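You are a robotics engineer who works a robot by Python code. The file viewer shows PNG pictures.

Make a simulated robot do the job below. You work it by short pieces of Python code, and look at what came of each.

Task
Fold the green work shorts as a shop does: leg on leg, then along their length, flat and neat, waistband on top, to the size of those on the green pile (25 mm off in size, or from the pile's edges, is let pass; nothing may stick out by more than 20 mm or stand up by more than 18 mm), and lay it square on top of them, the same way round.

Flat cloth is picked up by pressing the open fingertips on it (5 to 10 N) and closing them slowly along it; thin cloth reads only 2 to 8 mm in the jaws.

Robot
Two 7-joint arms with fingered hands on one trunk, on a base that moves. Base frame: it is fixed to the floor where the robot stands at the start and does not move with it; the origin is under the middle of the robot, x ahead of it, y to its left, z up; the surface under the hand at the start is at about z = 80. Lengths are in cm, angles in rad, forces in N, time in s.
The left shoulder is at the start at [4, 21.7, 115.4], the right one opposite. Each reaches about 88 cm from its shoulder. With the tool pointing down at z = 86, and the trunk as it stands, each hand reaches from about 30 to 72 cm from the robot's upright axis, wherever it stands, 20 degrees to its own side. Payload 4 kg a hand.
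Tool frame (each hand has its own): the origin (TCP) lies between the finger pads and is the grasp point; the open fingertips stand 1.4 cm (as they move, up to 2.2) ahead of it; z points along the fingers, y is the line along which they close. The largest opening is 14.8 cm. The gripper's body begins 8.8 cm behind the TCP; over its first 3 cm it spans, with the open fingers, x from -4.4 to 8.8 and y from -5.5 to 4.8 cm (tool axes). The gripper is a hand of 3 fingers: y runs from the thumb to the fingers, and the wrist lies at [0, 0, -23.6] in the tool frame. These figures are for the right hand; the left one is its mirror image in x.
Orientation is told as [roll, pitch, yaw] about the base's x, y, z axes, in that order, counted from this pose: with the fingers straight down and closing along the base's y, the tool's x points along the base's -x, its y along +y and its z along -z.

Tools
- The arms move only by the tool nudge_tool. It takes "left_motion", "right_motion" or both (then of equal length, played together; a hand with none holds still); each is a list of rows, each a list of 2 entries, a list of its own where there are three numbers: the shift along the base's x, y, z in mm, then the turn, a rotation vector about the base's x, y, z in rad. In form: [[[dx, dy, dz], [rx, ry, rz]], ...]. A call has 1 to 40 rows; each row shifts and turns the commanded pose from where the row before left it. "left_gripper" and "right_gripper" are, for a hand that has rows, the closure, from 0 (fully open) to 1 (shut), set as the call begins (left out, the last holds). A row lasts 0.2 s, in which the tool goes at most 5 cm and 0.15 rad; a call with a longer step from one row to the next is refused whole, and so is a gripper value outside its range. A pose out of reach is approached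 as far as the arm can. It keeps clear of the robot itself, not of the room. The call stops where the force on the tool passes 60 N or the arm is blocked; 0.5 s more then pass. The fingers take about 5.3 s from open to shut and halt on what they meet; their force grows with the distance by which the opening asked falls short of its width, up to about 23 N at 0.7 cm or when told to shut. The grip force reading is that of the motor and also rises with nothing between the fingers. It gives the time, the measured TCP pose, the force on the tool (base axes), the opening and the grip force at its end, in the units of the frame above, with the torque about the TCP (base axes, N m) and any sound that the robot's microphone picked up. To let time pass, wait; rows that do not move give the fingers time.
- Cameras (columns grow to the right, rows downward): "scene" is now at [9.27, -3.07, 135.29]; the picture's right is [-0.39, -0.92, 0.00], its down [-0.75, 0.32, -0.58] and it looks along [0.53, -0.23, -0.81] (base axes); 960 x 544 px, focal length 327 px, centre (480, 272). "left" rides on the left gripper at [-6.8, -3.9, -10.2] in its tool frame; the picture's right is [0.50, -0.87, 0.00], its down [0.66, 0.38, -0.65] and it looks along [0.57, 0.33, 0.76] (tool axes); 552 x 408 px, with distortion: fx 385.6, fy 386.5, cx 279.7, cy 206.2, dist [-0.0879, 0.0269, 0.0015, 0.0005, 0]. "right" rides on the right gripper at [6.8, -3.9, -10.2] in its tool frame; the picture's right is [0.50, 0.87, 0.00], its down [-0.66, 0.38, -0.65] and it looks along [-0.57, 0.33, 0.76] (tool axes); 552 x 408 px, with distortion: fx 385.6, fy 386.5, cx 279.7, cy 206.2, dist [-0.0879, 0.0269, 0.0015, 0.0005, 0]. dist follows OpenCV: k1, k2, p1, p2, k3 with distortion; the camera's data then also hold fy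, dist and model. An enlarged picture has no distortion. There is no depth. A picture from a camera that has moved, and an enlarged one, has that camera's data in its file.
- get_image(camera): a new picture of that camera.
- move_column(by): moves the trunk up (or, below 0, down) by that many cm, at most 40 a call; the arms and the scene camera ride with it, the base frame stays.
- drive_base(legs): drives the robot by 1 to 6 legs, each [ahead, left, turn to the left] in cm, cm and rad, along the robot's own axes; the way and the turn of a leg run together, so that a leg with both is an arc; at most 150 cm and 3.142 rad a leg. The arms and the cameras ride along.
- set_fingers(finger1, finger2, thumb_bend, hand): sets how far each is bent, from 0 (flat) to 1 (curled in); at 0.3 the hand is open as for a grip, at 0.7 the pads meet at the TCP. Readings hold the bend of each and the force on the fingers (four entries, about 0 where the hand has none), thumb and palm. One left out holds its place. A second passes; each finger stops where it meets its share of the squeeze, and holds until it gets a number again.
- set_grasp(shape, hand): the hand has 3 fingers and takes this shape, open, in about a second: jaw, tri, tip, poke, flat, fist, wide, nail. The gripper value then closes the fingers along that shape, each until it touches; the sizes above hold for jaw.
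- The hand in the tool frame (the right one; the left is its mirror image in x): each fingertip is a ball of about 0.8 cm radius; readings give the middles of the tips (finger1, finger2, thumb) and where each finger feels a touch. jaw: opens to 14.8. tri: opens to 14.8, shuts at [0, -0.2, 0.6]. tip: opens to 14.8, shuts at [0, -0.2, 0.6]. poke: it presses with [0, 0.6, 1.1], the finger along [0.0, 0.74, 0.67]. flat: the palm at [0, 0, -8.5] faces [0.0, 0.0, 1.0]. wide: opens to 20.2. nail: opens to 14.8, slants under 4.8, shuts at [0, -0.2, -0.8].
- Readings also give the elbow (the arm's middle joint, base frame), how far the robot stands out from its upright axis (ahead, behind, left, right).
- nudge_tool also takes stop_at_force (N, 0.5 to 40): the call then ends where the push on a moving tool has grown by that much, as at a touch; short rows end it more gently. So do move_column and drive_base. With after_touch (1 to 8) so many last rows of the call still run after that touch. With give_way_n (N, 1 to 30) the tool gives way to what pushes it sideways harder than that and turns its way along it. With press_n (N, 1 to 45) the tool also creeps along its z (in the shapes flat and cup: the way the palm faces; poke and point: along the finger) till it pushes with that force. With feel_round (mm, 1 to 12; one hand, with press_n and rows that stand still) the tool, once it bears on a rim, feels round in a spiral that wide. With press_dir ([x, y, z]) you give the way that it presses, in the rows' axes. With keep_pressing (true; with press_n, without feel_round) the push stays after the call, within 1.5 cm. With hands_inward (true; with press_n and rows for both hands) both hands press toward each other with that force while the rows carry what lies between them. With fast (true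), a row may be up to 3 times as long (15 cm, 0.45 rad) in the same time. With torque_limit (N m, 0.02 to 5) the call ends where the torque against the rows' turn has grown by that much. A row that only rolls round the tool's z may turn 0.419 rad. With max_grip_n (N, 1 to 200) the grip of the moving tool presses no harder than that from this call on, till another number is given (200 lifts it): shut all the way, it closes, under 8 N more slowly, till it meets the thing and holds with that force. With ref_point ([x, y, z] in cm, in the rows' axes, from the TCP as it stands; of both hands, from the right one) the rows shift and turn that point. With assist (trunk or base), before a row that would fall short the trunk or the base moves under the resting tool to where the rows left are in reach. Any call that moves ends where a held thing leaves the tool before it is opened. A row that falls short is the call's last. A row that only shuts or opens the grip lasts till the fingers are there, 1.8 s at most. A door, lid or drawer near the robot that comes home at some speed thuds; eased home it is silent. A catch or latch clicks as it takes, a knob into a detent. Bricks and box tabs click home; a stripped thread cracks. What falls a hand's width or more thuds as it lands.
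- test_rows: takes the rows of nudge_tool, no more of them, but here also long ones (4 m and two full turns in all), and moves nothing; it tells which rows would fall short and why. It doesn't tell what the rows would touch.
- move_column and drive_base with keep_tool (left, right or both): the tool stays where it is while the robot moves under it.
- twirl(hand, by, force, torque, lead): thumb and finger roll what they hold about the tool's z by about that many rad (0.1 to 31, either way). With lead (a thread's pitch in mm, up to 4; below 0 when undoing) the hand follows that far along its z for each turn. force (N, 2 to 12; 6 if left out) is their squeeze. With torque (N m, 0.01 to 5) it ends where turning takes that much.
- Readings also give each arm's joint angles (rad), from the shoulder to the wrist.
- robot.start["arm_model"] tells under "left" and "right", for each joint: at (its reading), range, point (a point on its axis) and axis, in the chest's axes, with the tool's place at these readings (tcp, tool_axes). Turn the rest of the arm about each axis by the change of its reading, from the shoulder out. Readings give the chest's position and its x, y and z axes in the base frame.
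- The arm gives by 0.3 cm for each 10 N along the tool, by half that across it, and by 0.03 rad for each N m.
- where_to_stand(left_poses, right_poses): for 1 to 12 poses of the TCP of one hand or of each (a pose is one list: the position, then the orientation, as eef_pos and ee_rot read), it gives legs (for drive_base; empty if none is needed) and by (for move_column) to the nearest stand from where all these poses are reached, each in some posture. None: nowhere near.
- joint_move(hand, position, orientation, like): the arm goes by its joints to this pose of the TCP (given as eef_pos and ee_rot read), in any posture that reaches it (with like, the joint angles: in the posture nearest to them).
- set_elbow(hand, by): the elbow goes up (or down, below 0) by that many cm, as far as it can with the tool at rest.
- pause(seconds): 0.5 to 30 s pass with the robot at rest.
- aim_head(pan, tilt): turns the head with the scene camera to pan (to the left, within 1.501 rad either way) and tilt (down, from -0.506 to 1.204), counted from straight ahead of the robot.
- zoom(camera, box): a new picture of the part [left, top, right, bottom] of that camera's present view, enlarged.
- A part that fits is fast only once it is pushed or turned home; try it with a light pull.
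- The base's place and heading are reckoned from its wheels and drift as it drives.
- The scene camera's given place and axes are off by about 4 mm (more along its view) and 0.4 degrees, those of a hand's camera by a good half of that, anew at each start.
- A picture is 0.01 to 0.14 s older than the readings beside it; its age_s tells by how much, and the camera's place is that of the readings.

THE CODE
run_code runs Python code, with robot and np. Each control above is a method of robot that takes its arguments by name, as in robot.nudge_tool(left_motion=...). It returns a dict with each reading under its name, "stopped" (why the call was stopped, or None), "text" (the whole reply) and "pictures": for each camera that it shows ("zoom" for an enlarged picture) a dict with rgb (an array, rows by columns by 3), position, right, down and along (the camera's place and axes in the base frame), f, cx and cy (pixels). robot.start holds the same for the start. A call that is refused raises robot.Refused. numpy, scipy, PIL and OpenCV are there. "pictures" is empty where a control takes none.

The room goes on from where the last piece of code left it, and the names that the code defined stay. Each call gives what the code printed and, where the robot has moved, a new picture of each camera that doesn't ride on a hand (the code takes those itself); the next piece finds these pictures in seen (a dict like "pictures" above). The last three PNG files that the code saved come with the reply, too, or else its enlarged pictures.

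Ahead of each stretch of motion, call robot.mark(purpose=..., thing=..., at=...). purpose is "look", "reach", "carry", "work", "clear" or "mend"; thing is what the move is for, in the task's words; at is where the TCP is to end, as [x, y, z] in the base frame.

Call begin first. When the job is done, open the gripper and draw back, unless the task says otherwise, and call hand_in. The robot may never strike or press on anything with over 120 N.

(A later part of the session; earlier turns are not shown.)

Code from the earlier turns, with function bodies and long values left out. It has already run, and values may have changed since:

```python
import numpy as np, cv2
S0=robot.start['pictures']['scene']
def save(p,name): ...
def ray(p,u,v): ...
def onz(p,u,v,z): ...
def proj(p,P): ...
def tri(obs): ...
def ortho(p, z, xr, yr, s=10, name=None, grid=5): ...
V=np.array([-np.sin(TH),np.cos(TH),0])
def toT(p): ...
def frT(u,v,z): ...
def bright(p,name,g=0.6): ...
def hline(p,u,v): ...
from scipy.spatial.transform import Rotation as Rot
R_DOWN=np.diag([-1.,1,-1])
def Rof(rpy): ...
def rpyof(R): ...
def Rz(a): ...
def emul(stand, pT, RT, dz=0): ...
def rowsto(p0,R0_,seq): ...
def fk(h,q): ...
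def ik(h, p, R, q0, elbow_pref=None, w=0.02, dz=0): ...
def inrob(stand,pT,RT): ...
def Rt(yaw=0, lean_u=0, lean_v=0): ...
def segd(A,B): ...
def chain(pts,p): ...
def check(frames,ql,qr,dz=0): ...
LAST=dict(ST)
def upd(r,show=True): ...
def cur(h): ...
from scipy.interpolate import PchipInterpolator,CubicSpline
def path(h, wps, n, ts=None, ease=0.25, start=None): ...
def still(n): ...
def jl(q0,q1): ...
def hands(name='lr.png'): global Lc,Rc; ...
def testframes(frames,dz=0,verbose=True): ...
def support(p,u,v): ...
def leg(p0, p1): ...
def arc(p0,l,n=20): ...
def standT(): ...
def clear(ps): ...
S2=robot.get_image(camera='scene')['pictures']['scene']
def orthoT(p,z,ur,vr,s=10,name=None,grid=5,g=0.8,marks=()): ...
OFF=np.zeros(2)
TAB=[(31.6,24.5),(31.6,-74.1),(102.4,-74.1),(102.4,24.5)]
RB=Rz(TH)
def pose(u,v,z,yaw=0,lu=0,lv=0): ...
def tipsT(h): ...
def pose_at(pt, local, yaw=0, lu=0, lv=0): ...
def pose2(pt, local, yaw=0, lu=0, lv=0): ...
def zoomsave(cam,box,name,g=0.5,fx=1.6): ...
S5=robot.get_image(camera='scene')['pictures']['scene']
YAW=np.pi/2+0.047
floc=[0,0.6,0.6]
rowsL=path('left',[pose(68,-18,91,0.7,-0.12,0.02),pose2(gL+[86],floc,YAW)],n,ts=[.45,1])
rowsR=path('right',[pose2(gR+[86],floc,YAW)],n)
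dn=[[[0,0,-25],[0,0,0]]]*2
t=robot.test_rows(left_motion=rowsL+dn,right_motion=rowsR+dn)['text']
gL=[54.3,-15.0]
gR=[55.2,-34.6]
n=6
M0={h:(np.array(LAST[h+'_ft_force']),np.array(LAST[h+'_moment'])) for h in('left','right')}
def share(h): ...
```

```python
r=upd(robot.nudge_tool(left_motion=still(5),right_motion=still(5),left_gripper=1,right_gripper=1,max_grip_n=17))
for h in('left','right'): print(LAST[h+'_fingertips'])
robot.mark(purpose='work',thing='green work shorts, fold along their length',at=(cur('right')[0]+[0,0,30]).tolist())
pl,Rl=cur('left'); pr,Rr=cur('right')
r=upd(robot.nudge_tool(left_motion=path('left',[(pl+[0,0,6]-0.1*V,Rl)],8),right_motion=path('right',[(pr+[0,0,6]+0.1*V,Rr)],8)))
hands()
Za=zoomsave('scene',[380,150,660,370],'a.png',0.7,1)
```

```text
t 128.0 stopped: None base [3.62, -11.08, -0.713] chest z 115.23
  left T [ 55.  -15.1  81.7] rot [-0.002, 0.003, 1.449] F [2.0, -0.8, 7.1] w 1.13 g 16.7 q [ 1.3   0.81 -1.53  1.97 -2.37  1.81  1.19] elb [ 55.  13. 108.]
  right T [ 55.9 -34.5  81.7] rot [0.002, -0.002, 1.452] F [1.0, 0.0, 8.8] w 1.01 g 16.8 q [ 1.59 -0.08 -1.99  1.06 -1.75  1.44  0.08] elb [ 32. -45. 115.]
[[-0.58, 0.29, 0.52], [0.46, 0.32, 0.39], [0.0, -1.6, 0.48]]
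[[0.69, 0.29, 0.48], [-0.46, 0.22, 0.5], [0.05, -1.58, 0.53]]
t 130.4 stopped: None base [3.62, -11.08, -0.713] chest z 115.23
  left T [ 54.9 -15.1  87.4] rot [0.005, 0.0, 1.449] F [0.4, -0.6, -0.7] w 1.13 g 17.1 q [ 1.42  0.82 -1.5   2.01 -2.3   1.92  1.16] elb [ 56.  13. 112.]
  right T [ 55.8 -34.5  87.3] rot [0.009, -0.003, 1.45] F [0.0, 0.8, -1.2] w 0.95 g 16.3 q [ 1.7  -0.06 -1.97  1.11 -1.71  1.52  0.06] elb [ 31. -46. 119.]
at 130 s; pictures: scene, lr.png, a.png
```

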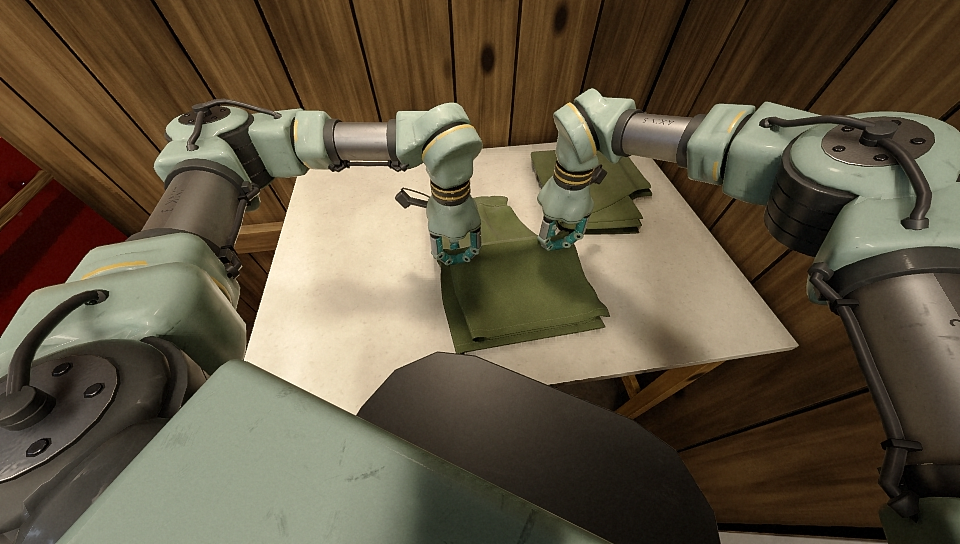

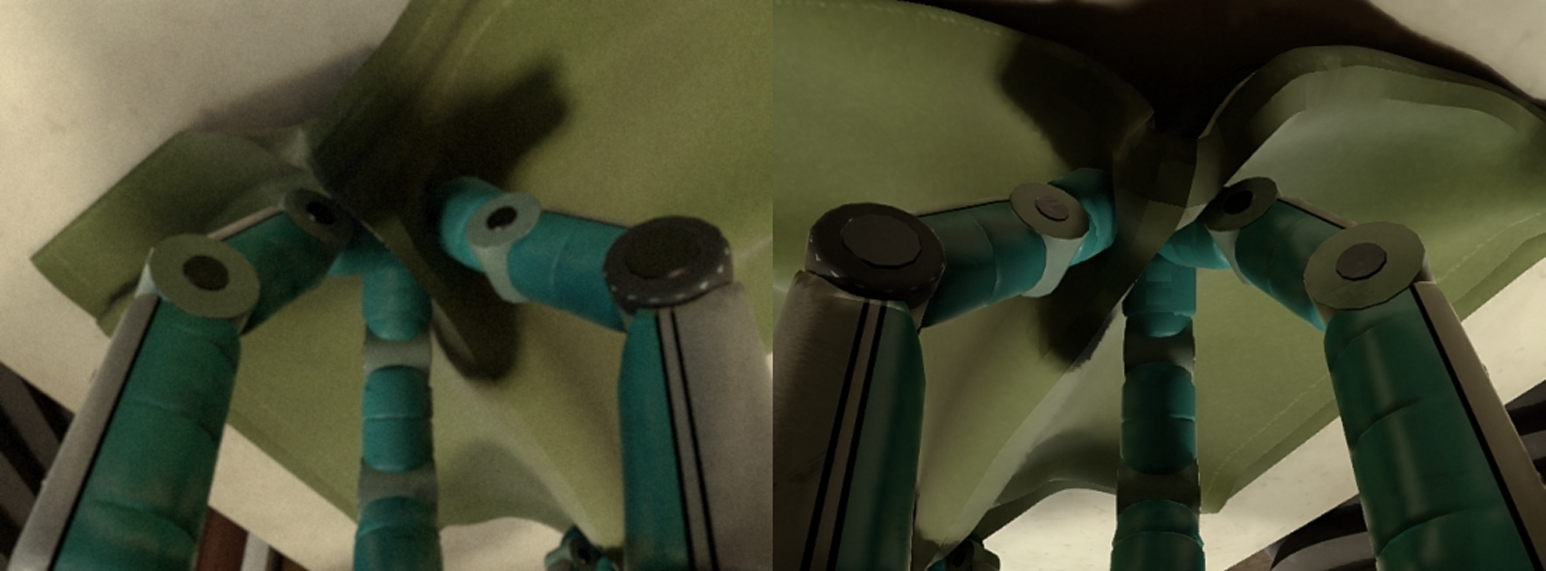

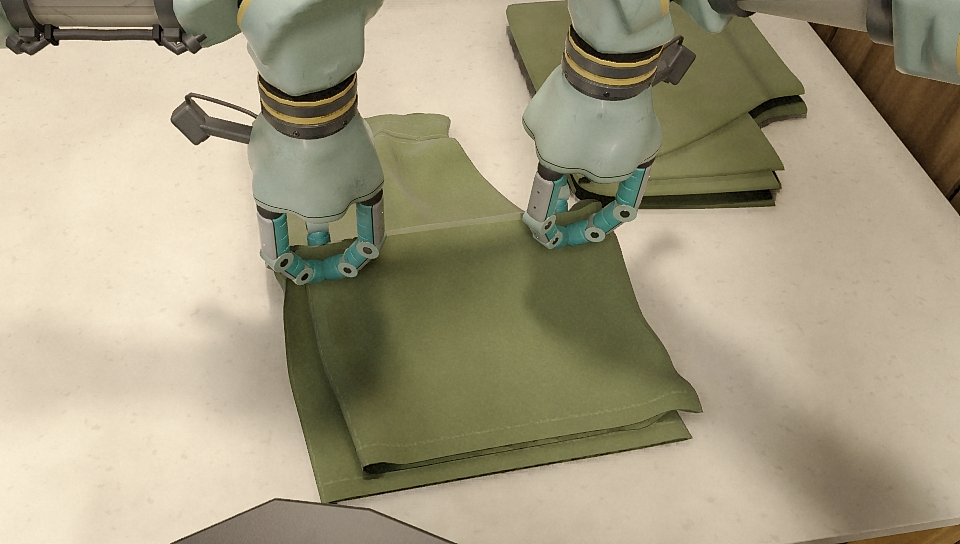

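```python
def clear(ps):
    def dbox(p,u0,u1,v0,v1): return np.hypot(max(u0-p[0],0,p[0]-u1),max(v0-p[1],0,p[1]-v1))
    cb=min(min(dbox(p,35.3,40,18,22.6),dbox(p,35.3,40,-72.5,-68),p[1]+73) for p in ps)-28
    cc=min(dbox(np.array(p[:2])+Rz(p[2])[:2,:2]@np.array(c),31.0,102,-74,24.4) for p in ps for c in([13,7.3],[13,-7.3],[-13,7.3],[-13,-7.3]))-8
    return round(cb,1),round(cc,1)
print('now',standT(),clear([standT()]))
def RL(lu,lv,yaw=0):
    # roll about the fold line first, then lean within the cloth's plane
    return Rz(yaw)@Rot.from_rotvec([-lv,0,0]).as_matrix()@Rot.from_rotvec([0,lu,0]).as_matrix()@R_DOWN
def feas(h,stand,p,R,dz,lim=63.6):
    sg=1 if h=='left' else -1
    a1,b1=inrob(stand,p,R); w=a1-23.6*b1[:,2]; s=np.array([4,21.7*sg,115.3+dz]); d=np.linalg.norm(w-s)
    if d>lim: return None
    a_,b_=36.6,27.9; x=(a_*a_-b_*b_+d*d)/(2*d); rad=np.sqrt(max(a_*a_-x*x,0)); ax=(w-s)/d
    o=np.array([0,sg,0.])-ax*ax[1]*sg; o/=np.linalg.norm(o); e=s+ax*x+o*rad
    if sg*(e[1]-s[1])<-36.6*np.sin(0.37): return None
    return (Rz(stand[2])@e+[stand[0],stand[1],0])
def best(h,stand,p,dz,lvp=0.4):
    bb=None
    for lu in np.arange(0,-1.2,-0.03):
        for lv in np.arange(-0.3,1.01,0.1):
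            c=lu*lu+0.15*(lv-lvp)**2
            if bb and c>bb[0]: continue
            e=feas(h,stand,p,RL(lu,lv),dz)
            if e is not None and e[1]>-65.5: bb=(c,round(lu,2),round(lv,1),e.round(0))
    return bb
for nm,v_,z_,dzs in (('start',-66,109,(0,8)),('end',-41.8,84.5,(0,-8))):
  for dz in dzs:
    res=[]
    for h_ in np.arange(-0.75,-0.19,0.1):
        u_=31-1.8-(13*np.cos(h_)-7.3*np.sin(h_)+8)
        for sv in range(-42,-21,4):
            st=(u_,sv,h_); bl=best('left',st,[88.1,v_,z_],dz); br=best('right',st,[68.7,v_,z_],dz)
            if bl and br: res.append((round(bl[0]+br[0],2),np.round(st,2).tolist(),bl[1:3],br[1:]))
    res.sort(key=lambda x:x[0]); print(nm,dz)
    for x in res[:5]: print('  ',x)
```

```text
now (np.float64(5.442357283874927), np.float64(-10.307839113735408), -0.5429999999999999) (np.float64(13.1), np.float64(2.7))
start 0
   (np.float64(0.38), [6.3, -38.0, -0.55], (np.float64(-0.42), np.float64(1.0)), (np.float64(-0.39), np.float64(0.4), array([ 33., -65., 124.])))
   (np.float64(0.42), [6.49, -42.0, -0.35], (np.float64(-0.57), np.float64(1.0)), (np.float64(-0.21), np.float64(0.5), array([ 38., -65., 124.])))
   (np.float64(0.44), [6.43, -34.0, -0.65], (np.float64(-0.39), np.float64(1.0)), (np.float64(-0.48), np.float64(0.4), array([ 31., -63., 124.])))
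   (np.float64(0.45), [6.32, -38.0, -0.45], (np.float64(-0.57), np.float64(1.0)), (np.float64(-0.27), np.float64(0.5), array([ 36., -62., 124.])))
   (np.float64(0.48), [6.3, -34.0, -0.55], (np.float64(-0.54), np.float64(1.0)), (np.float64(-0.36), np.float64(0.5), array([ 33., -61., 123.])))
start 8
   (np.float64(0.39), [6.43, -34.0, -0.65], (np.float64(-0.39), np.float64(1.0)), (np.float64(-0.42), np.float64(0.2), array([ 31., -64., 128.])))
   (np.float64(0.4), [6.32, -38.0, -0.45], (np.float64(-0.54), np.float64(1.0)), (np.float64(-0.24), np.float64(0.4), array([ 36., -65., 128.])))
   (np.float64(0.4), [6.49, -42.0, -0.35], (np.float64(-0.57), np.float64(1.0)), (np.float64(-0.15), np.float64(0.5), array([ 39., -65., 127.])))
   (np.float64(0.45), [6.3, -34.0, -0.55], (np.float64(-0.54), np.float64(1.0)), (np.float64(-0.33), np.float64(0.4), array([ 34., -63., 127.])))
   (np.float64(0.49), [6.43, -30.0, -0.65], (np.float64(-0.51), np.float64(1.0)), (np.float64(-0.42), np.float64(0.4), array([ 31., -60., 127.])))
end 0
   (np.float64(0.27), [6.32, -30.0, -0.45], (np.float64(-0.39), np.float64(0.6)), (np.float64(-0.27), np.float64(-0.1), array([ 37., -54., 110.])))
   (np.float64(0.27), [6.49, -38.0, -0.35], (np.float64(-0.42), np.float64(0.4)), (np.float64(-0.21), np.float64(-0.2), array([ 39., -59., 110.])))
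   (np.float64(0.27), [6.49, -34.0, -0.35], (np.float64(-0.45), np.float64(0.5)), (np.float64(-0.18), np.float64(-0.1), array([ 39., -55., 110.])))
   (np.float64(0.28), [6.32, -34.0, -0.45], (np.float64(-0.36), np.float64(0.5)), (np.float64(-0.27), np.float64(-0.3), array([ 36., -58., 110.])))
   (np.float64(0.3), [6.3, -26.0, -0.55], (np.float64(-0.33), np.float64(0.7)), (np.float64(-0.33), np.float64(-0.3), array([ 34., -53., 109.])))
end -8
   (np.float64(0.22), [6.32, -34.0, -0.45], (np.float64(-0.3), np.float64(0.5)), (np.float64(-0.24), np.float64(-0.3), array([ 37., -58., 107.])))
   (np.float64(0.22), [6.49, -38.0, -0.35], (np.float64(-0.33), np.float64(0.7)), (np.float64(-0.15), np.float64(-0.3), array([ 39., -59., 107.])))
   (np.float64(0.22), [6.49, -34.0, -0.35], (np.float64(-0.36), np.float64(0.8)), (np.float64(-0.21), np.float64(0.0), array([ 39., -55., 107.])))
   (np.float64(0.23), [6.32, -30.0, -0.45], (np.float64(-0.33), np.float64(0.6)), (np.float64(-0.27), np.float64(-0.1), array([ 37., -55., 107.])))
   (np.float64(0.24), [6.32, -26.0, -0.45], (np.float64(-0.36), np.float64(0.8)), (np.float64(-0.24), np.float64(0.0), array([ 37., -51., 107.])))
at 130 s; pictures: none, as the robot has not moved
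```

```python
print('wall knot',toT(tri([(S0,832,198),(S5,833,262),(S2,660,68)])[0]).round(1),'table corner',toT(tri([(S0,801,278),(S5,798,347),(S2,668,124)])[0]).round(1))
C=(6.0,-37.0,-0.48)
def pair(cu,cv,z,yaw,lL,lR,half=9.62,dl=0,dr=0):
    d=np.array([np.cos(yaw),np.sin(yaw),0]); nrm=np.array([-np.sin(yaw),np.cos(yaw),0]); c=np.array([cu,cv,z])
    return c+half*d+dl*nrm,RL(*lL,yaw),c-half*d+dr*nrm,RL(*lR,yaw)
s0=standT()
def seq(lL,lR,eL,eR,Cend=C):
    fr=[('a',s0,*pair(59,-25,103,1.55,(0,0),(0,0))),('b',s0,*pair(64,-27,111,1.15,(lL[0]*.15,lL[1]*.25),(0,lR[1]*.3))),('c',s0,*pair(71,-31,111.5,0.6,(lL[0]*.5,lL[1]*.6),(lR[0]*.4,lR[1]*.6))),
        ('start',C,*pair(78.4,-66,111,0,lL,lR,dl=0.5,dr=-0.3)),('s2',C,*pair(78.4,-65.5,108,0,lL,lR,dl=0.5,dr=-0.3))]
    for f_ in (.33,.66,1):
        mix=lambda a_,b_:tuple(np.array(a_)*(1-f_)+np.array(b_)*f_)
        fr.append(('l',C if f_<.6 else Cend,*pair(78.4,-65.5+23.7*f_,108-23.5*f_,0,mix(lL,eL),mix(lR,eR))))
    return fr
for lL,lR,eL,eR,Ce in [((-.55,.95),(-.33,.4),(-.42,.5),(-.38,-.4),C),((-.55,.95),(-.33,.4),(-.42,.55),(-.35,-.1),(6,-29,-.48)),((-.62,.9),(-.38,.4),(-.45,.55),(-.4,-.1),(6,-29,-.48))]:
    print(lL,lR,eL,eR,Ce); testframes(seq(lL,lR,eL,eR,Ce))
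```

```text
wall knot [ 39.2 -73.4  95. ] table corner [ 30.8 -71.6  81.8]
(-0.55, 0.95) (-0.33, 0.4) (-0.42, 0.5) (-0.38, -0.4) (6.0, -37.0, -0.48)
every row is in reach
(-0.55, 0.95) (-0.33, 0.4) (-0.42, 0.55) (-0.35, -0.1) (6, -29, -0.48)
every row is in reach
(-0.62, 0.9) (-0.38, 0.4) (-0.45, 0.55) (-0.4, -0.1) (6, -29, -0.48)
every row is in reach
at 130 s; pictures: scene
```

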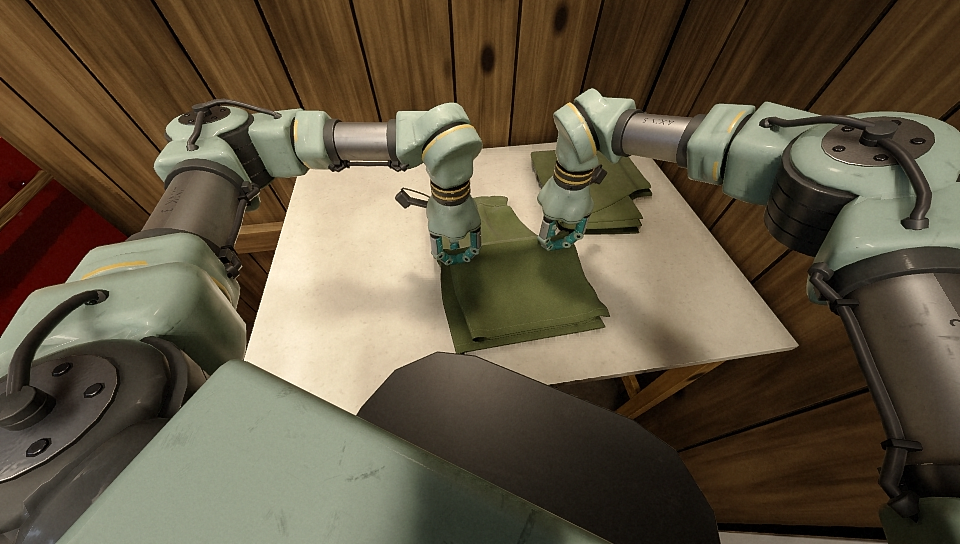

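```python
def pairrows(keys,ts,n,ease=0.2):
    # keys: cu,cv,z,yaw,luL,lvL,luR,lvR,dl,dr ; the first is where the hands are now
    keys=np.array(keys,float); f=PchipInterpolator(ts,keys)
    x=(np.arange(n)+.5)/n; vel=np.minimum(1,np.minimum(x,1-x)/ease+0.1); s=np.clip(np.cumsum(vel)/vel.sum(),0,1)
    def at(k):
        a1,b1,a2,b2=pair(k[0],k[1],k[2],k[3],k[4:6],k[6:8],dl=k[8],dr=k[9])
        return (frT(a1[0]-OFF[0],a1[1]-OFF[1],a1[2]),RB@b1),(frT(a2[0]-OFF[0],a2[1]-OFF[1],a2[2]),RB@b2)
    P_=[at(k) for k in f(s)]
    rl=rowsto(*cur('left'),[p[0] for p in P_]); rr=rowsto(*cur('right'),[p[1] for p in P_])
    for rows in(rl,rr): print('max step',round(max(np.linalg.norm(r[0]) for r in rows),1),round(max(np.linalg.norm(r[1]) for r in rows),3),'first',np.round(rows[0][0],1))
    return rl,rr
s0=standT(); dh=s0[2]-C[2]
c=np.array([s0[0],s0[1]])+Rz(dh)[:2,:2]@(np.array([78.4,-66])-C[:2]); print(c,dh)
keys=[[55.35,-24.8,87.4,1.617,0,0,0,0,0,0],[57.5,-24.8,98,1.6,0,0,0,0,0,0],[61,-25.5,108,1.42,-.03,.08,0,.04,0,0],[67,-30,112,0.85,-.2,.4,-.08,.2,.2,-.1],[c[0],c[1],112,dh,-.55,.95,-.33,.4,.5,-.3]]
rl,rr=pairrows(keys,[0,.2,.4,.67,1],40,0.12)
t=robot.test_rows(left_motion=rl,right_motion=rr)['text']; print(t)
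if 'every row' in t:
    robot.mark(purpose='carry',thing='folded green work shorts, to the green pile',at=pose(68.7,-41.8,84.5)[0].tolist())
    r=upd(robot.nudge_tool(left_motion=rl,right_motion=rr))
    hands()
    Za=zoomsave('scene',[440,20,800,290],'a.png',0.7,1)
```

```text
[ 75.87293532 -43.80849101] -0.06299999999999994
max step 23.6 0.08 first [-0.  -0.8  3. ]
max step 16.5 0.079 first [0.8 0.4 3.7]
every row is in reach
left fingertips at the last pose, as now bent (base frame): [[77.5, -57.9, 111.7], [76.6, -58.0, 111.4], [76.8, -59.0, 113.1]]
right fingertips at the last pose, as now bent (base frame): [[57.5, -54.0, 111.3], [58.6, -54.1, 111.7], [57.7, -55.7, 112.3]]
t 138.9 stopped: None base [3.62, -11.08, -0.713] chest z 115.23
  left T [ 85.8 -44.  111.9] rot [-1.025, -0.309, 0.232] F [4.0, 0.2, -1.6] w 1.12 g 16.6 q [ 1.62  0.25 -1.22  0.61 -1.95  0.89 -0.74] elb [ 54.  -8. 118.]
  right T [ 66.5 -43.5 112.1] rot [-0.422, -0.298, -0.1] F [2.0, 0.5, -1.7] w 0.94 g 17.6 q [ 2.01 -0.28 -2.06  0.54 -1.82  1.71  1.25] elb [ 31. -37. 129.]
at 140 s; pictures: scene, lr.png, a.png
```

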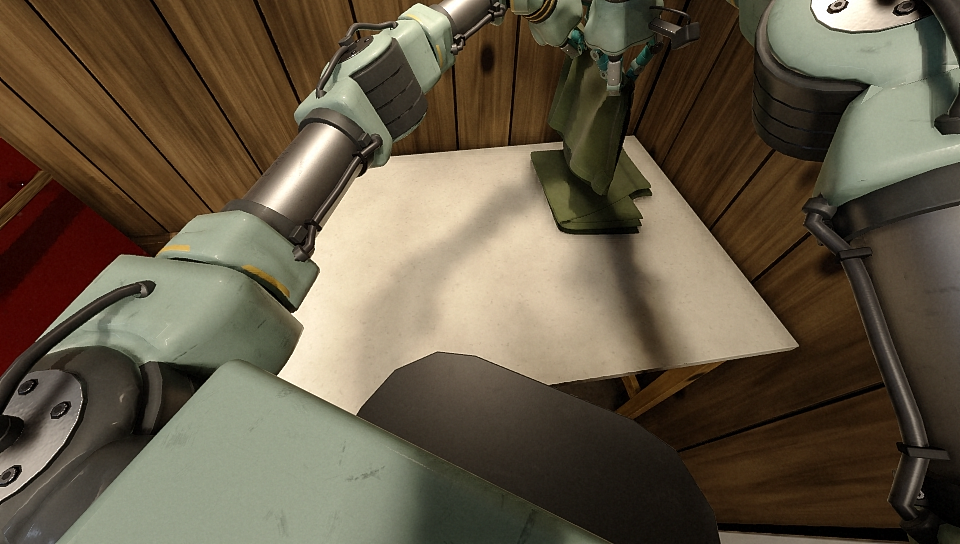

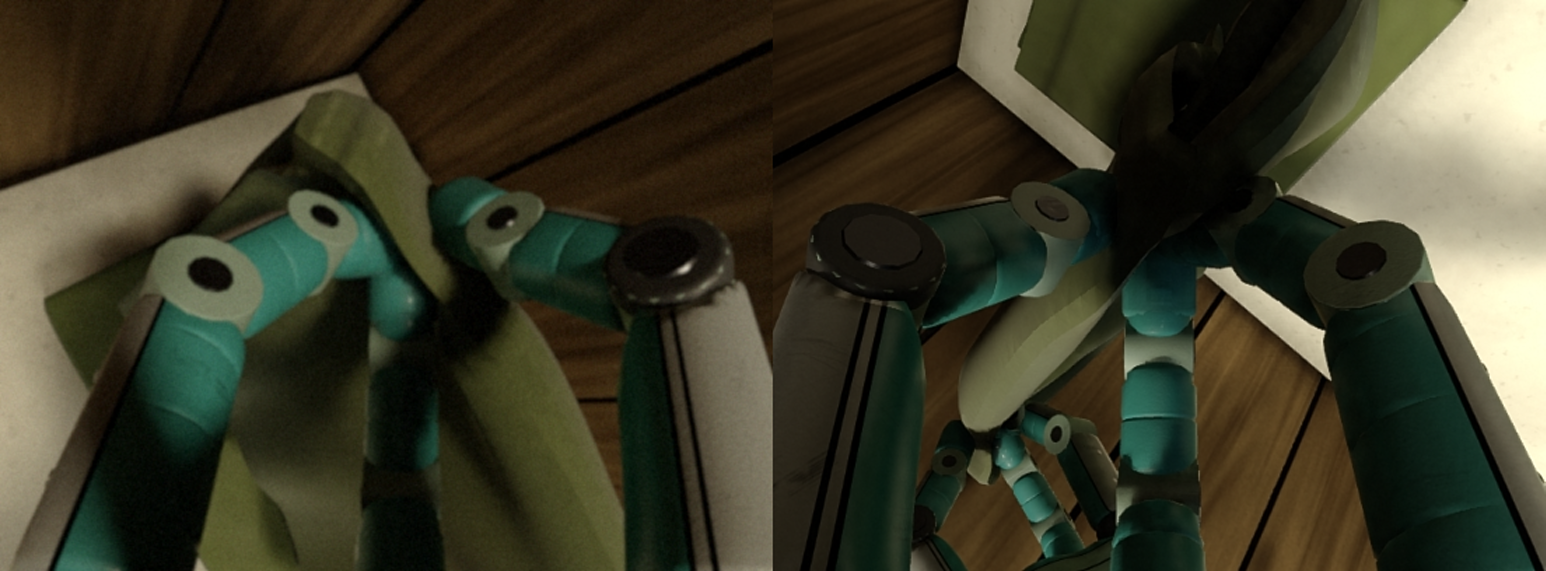

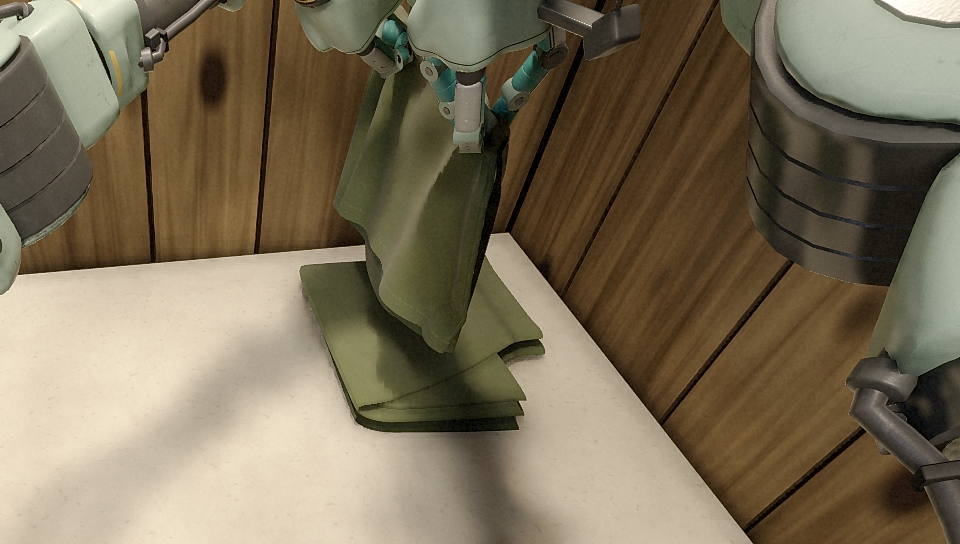

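```python
Za=zoomsave('scene',[500,30,690,210],'a.png',0.5,1.2)
Zb=zoomsave('right',[150,0,500,260],'b.png',0.35,1.7)
Zc=zoomsave('left',[0,20,500,408],'c.png',0.5,1.7)
print(tipsT('left').round(1),tipsT('right').round(1))
```

```text
[[ 86.3 -44.  111.7]
 [ 85.4 -44.4 111.4]
 [ 86.  -45.4 113.2]] [[ 66.  -43.5 111.3]
 [ 67.2 -43.3 111.8]
 [ 66.5 -45.2 112.2]]
at 140 s; pictures: a.png, b.png, c.png
```

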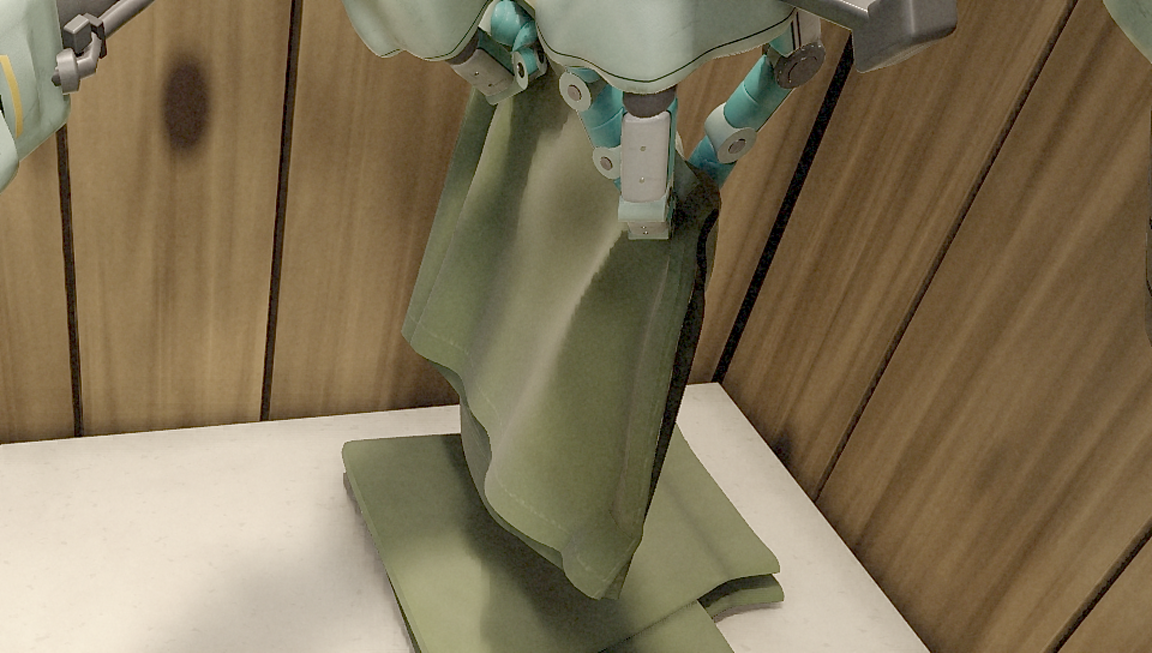

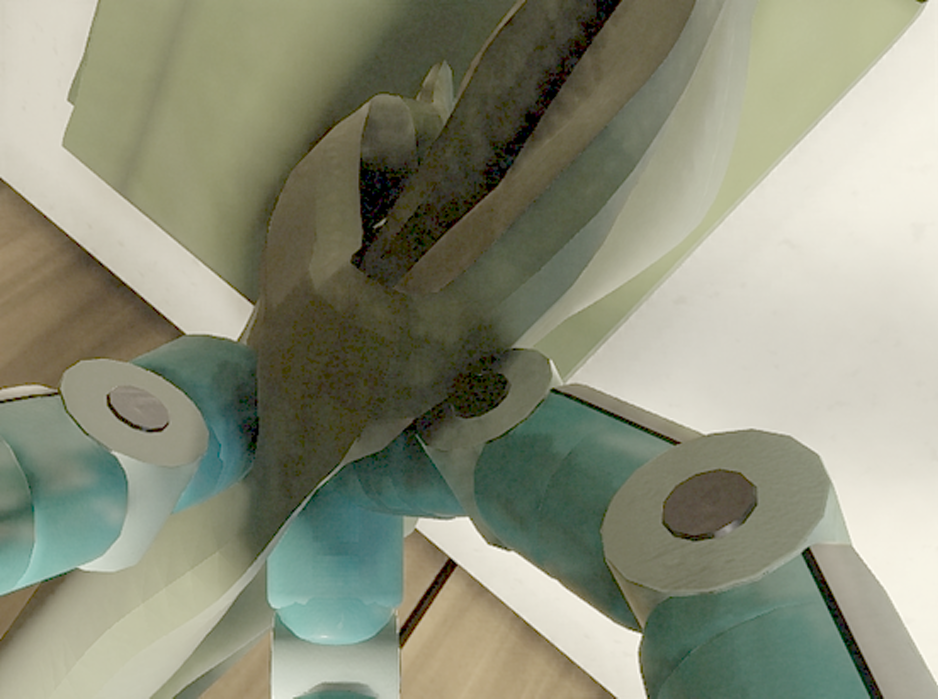

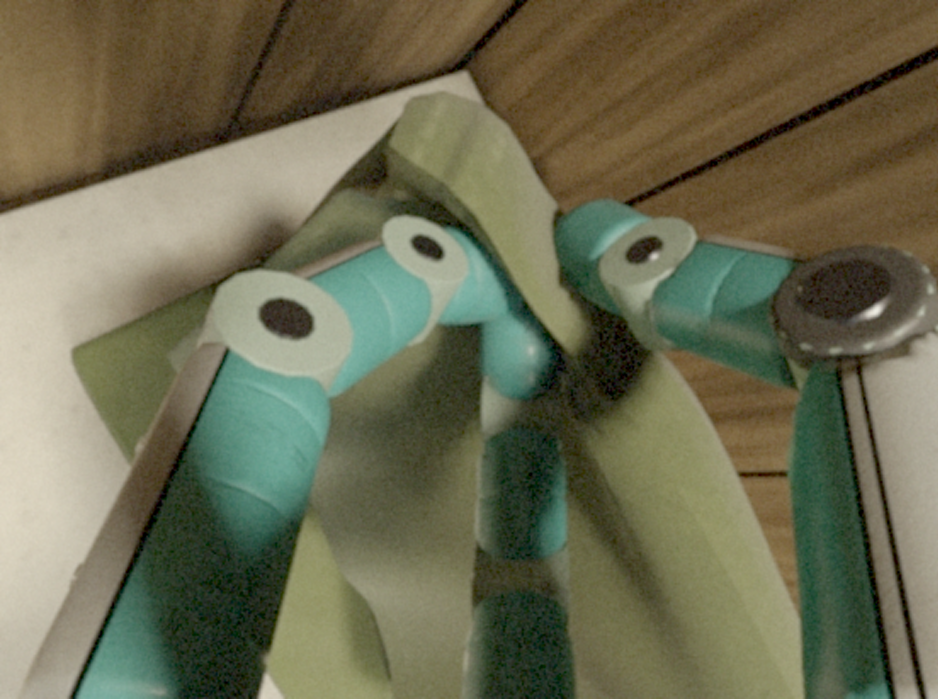

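```python
s0=standT(); l=leg(s0,C); print(l,clear(arc(s0,l)))
r=upd(robot.drive_base(legs=[l])); print(standT(),LAST['stands out'])
hands(); S6=robot.get_image(camera='scene')['pictures']['scene']
orthoT(S6,80.0,(25,108),(-80,30),9,'o.png',marks=[TAB])
Za=zoomsave('scene',[420,0,740,260],'a.png',0.55,1.2)
```

```text
[13.553946197894659, -23.006711199538707, 0.06299999999999994] (np.float64(8.0), np.float64(2.1))
t 142.3 stopped: None base [-0.58, -38.39, -0.654] chest z 115.23
  left T [ 88.  -65.9 112. ] rot [-1.025, -0.309, 0.295] F [4.4, -0.3, -2.8] w 1.12 g 17.3 q [ 1.62  0.26 -1.23  0.63 -1.96  0.89 -0.73] elb [ 54. -31. 118.]
  right T [ 68.7 -66.7 112.1] rot [-0.422, -0.298, -0.037] F [2.3, 0.2, -0.9] w 0.94 g 17.0 q [ 2.01 -0.28 -2.06  0.54 -1.82  1.71  1.25] elb [ 33. -63. 129.]
(np.float64(5.923271215874433), np.float64(-37.934724964116896), -0.484) [88.0, 28.0, 36.0, 28.0]
at 144 s; pictures: scene, lr.png, o.png, a.png
```

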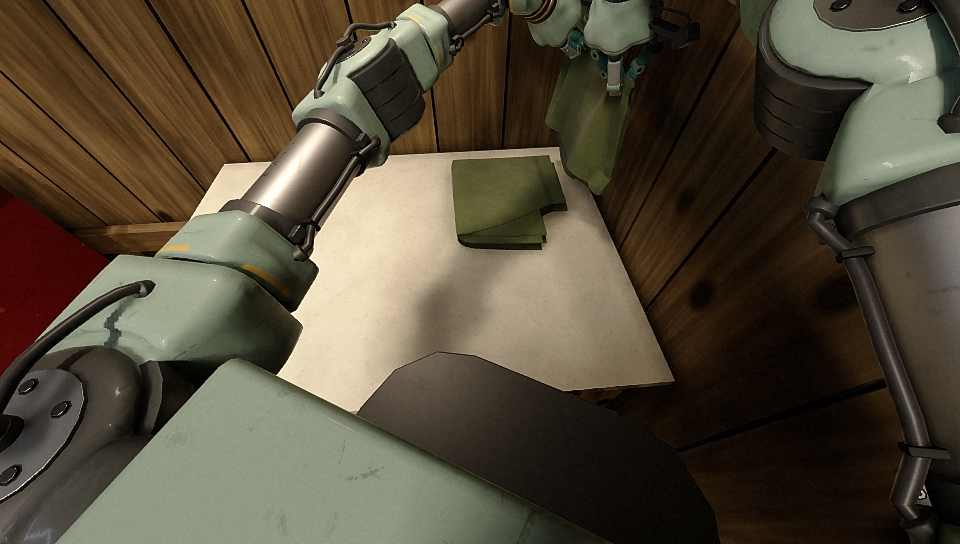

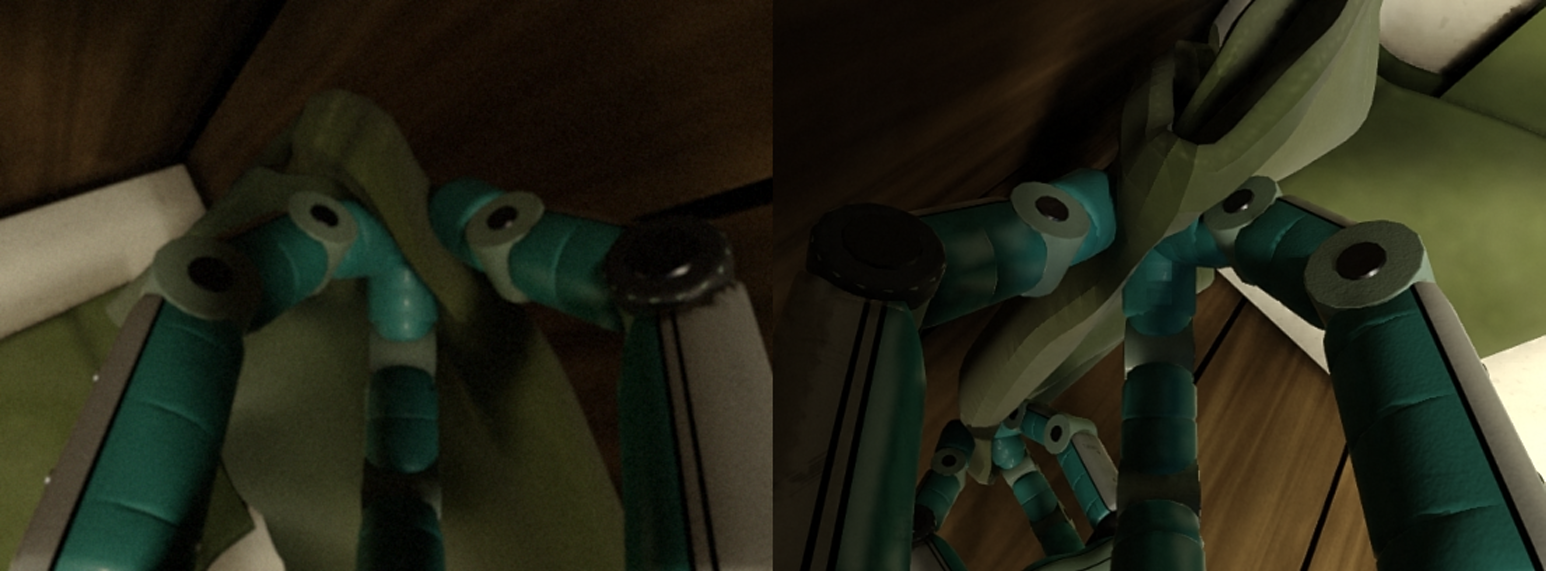

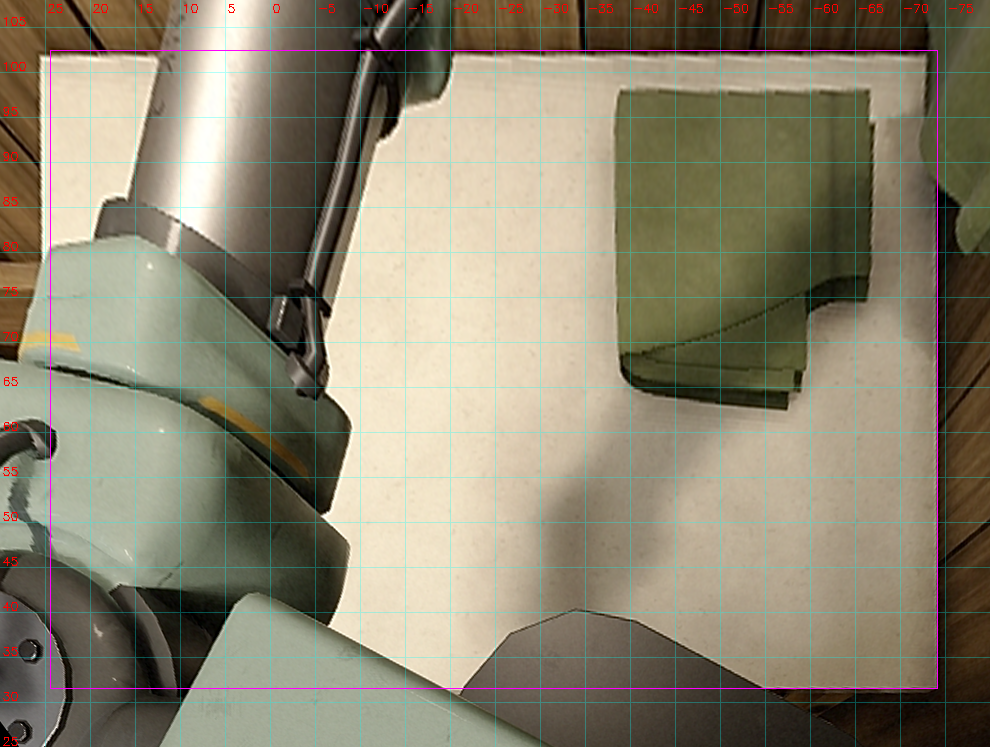

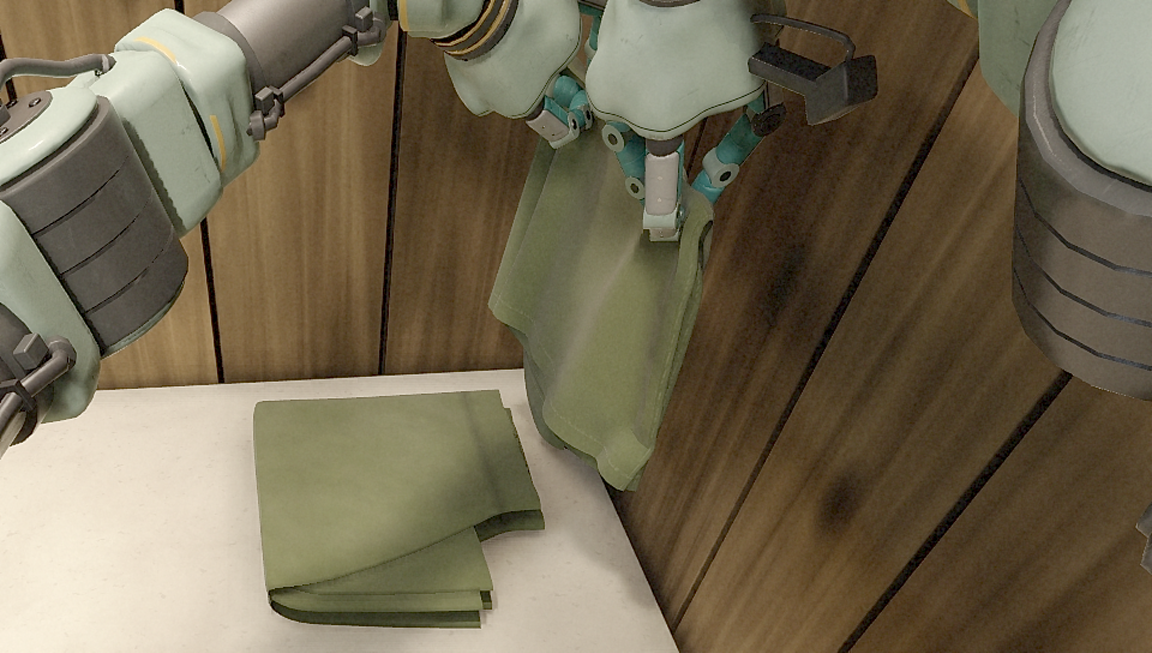

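```python
f=1.2
print('scene',{k:toT(onz(Za,u/f,v/f,82.8))[:2].round(1).tolist() for k,(u,v) in {'FL':(256,403),'wF':(498,391),'wN':(540,510),'NL':(268,590),'hem1':(491,591),'hem2':(493,608)}.items()})
for z in (82.5,83,83.5): print(z,'wF by right cam',toT(onz(Zb,63/1.7,145/1.7,z)).round(1),'FL by left cam',toT(onz(Zc,73/1.7,352/1.7,z)).round(1))
print('table corner',toT(onz(Zc,468/1.7,71/1.7,80)).round(1),toT(onz(Lc,186/1.4,163/1.4,80)).round(1))
X,e=tri([(Zb,63/1.7,145/1.7),(Za,498/f,391/f)]); print('wF',toT(X).round(1),e)
X,e=tri([(Zc,73/1.7,352/1.7),(Za,256/f,403/f)]); print('FL',toT(X).round(1),e)
orthoT(Rc,82.8,(55,105),(-80,-35),16,'b.png'); 
Zb2=zoomsave('right',[220,0,480,192],'c.png',0.4,1.7)
for u_ in (66,64): 
    o,d=ray(Za,622/f,489/f); o=toT(o);d=toT(d); print('hem outer corner if u=',u_,(o+d*(u_-o[0])/d[0]).round(1))
for u_ in (90,88): 
    o,d=ray(Za,489/f,305/f); o=toT(o);d=toT(d); print('hem inner corner if u=',u_,(o+d*(u_-o[0])/d[0]).round(1))
```

```text
scene {'FL': [93.5, -38.9], 'wF': [93.4, -65.3], 'wN': [74.0, -65.2], 'NL': [65.9, -38.9], 'hem1': [64.0, -58.3], 'hem2': [62.1, -58.1]}
82.5 wF by right cam [ 93.6 -66.2  82.5] FL by left cam [ 92.4 -39.9  82.5]
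83 wF by right cam [ 93.1 -65.9  83. ] FL by left cam [ 92.3 -39.9  83. ]
83.5 wF by right cam [ 92.6 -65.6  83.5] FL by left cam [ 92.3 -39.8  83.5]
table corner [101.1 -75.2  80. ] [101.  -75.2  80. ]
wF [ 92.  -65.   83.9] [0.27, 0.27]
FL [ 92.2 -39.3  83.7] [0.46, 0.46]
hem outer corner if u= 66 [ 66.  -68.   91.8]
hem outer corner if u= 64 [ 64.  -66.9  93.5]
hem inner corner if u= 90 [ 90.  -61.7  94.5]
hem inner corner if u= 88 [ 88.  -61.1  95.6]
at 147 s; pictures: b.png, c.png
```

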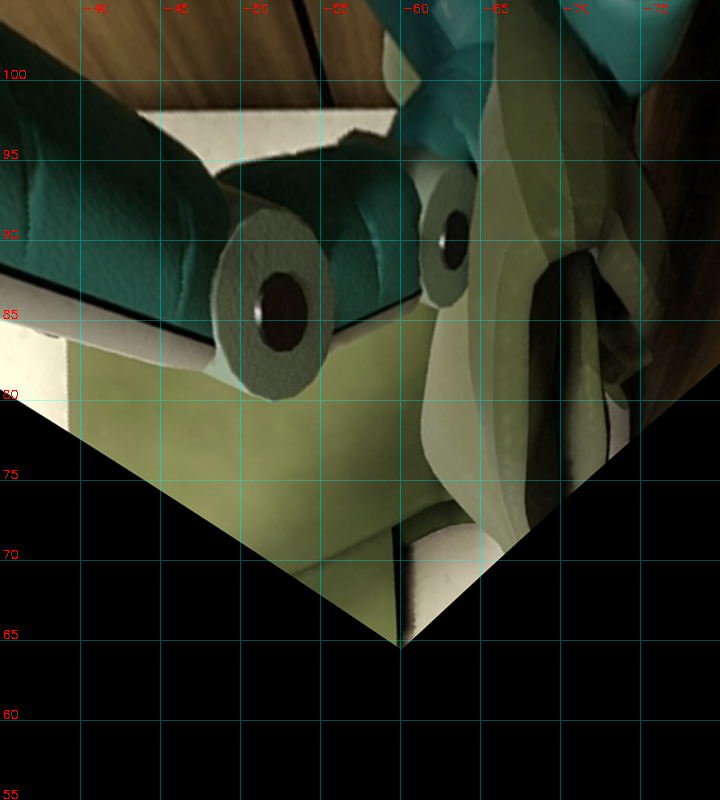

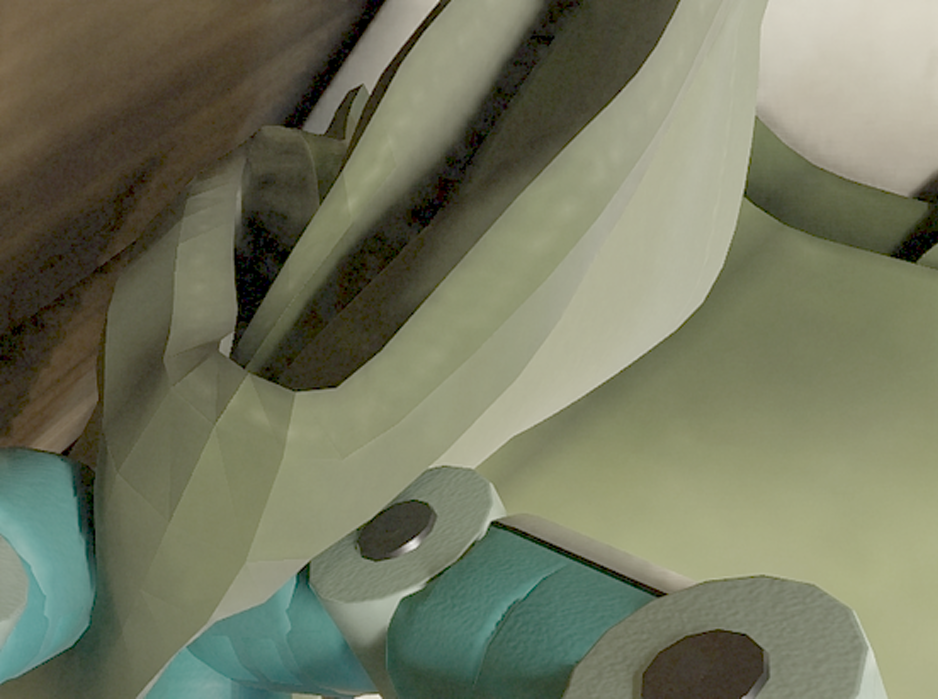

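```python
robot.mark(purpose='carry',thing='folded green work shorts, onto the green pile',at=pose(68.3,-42,86)[0].tolist())
r=upd(robot.move_column(by=-6))
s0=standT(); dz=LAST['chest position'][2]-115.3
for st in (s0,(6.4,-37,-0.33),(6.4,-34,-0.35)):
    print(np.round(st,2))
    for v_,z_ in [(-63.3,100.7),(-58,96),(-51,90.5),(-46,87.5),(-42,86)]:
        bl=best('left',st,[87.9,v_,z_],dz,0.6); br=best('right',st,[68.3,v_,z_],dz,0.3)
        print('  ',v_,z_,bl and (float(bl[1]),float(bl[2])),br and (float(br[1]),float(br[2]),br[3]))
Za=zoomsave('scene',[420,20,740,280],'a.png',0.55,1.2); hands();
```

```text
t 148.0 stopped: None base [-0.58, -38.38, -0.654] chest z 109.3
  left T [ 87.9 -65.9 106. ] rot [-1.025, -0.309, 0.295] F [4.6, 0.6, -2.2] w 1.12 g 17.3 q [ 1.62  0.26 -1.23  0.63 -1.95  0.89 -0.72] elb [ 54. -31. 112.]
  right T [ 68.7 -66.7 106.2] rot [-0.422, -0.298, -0.037] F [2.4, 0.8, -1.4] w 0.94 g 16.9 q [ 2.01 -0.27 -2.04  0.55 -1.85  1.72  1.25] elb [ 33. -63. 123.]
[  5.92 -37.92  -0.48]
   -63.3 100.7 (-0.45, 1.0) (-0.3, 0.3, array([ 35., -64., 117.]))
   -58 96 (-0.33, 1.0) (-0.27, 0.1, array([ 35., -63., 115.]))
   -51 90.5 (-0.27, 0.9) (-0.27, -0.2, array([ 36., -64., 112.]))
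   -46 87.5 (-0.27, 0.6) (-0.3, -0.3, array([ 36., -64., 109.]))
   -42 86 (-0.24, 0.6) (-0.39, -0.3, array([ 36., -63., 108.]))
[  6.4  -37.    -0.33]
   -63.3 100.7 (-0.69, 1.0) (-0.15, 0.3, array([ 38., -64., 118.]))
   -58 96 (-0.51, 1.0) (-0.12, 0.3, array([ 39., -60., 115.]))
   -51 90.5 (-0.42, 0.9) (-0.12, 0.1, array([ 40., -59., 112.]))
   -46 87.5 (-0.39, 0.7) (-0.15, 0.0, array([ 40., -58., 110.]))
   -42 86 (-0.36, 0.7) (-0.12, -0.2, array([ 40., -57., 109.]))
[  6.4  -34.    -0.35]
   -63.3 100.7 (-0.81, 1.0) (-0.15, 0.3, array([ 38., -62., 118.]))
   -58 96 (-0.57, 1.0) (-0.12, 0.3, array([ 39., -58., 115.]))
   -51 90.5 (-0.45, 0.9) (-0.12, 0.2, array([ 39., -56., 112.]))
   -46 87.5 (-0.39, 0.8) (-0.12, 0.0, array([ 39., -56., 110.]))
   -42 86 (-0.36, 0.8) (-0.15, -0.1, array([ 39., -56., 109.]))
at 149 s; pictures: scene, a.png, lr.png
```

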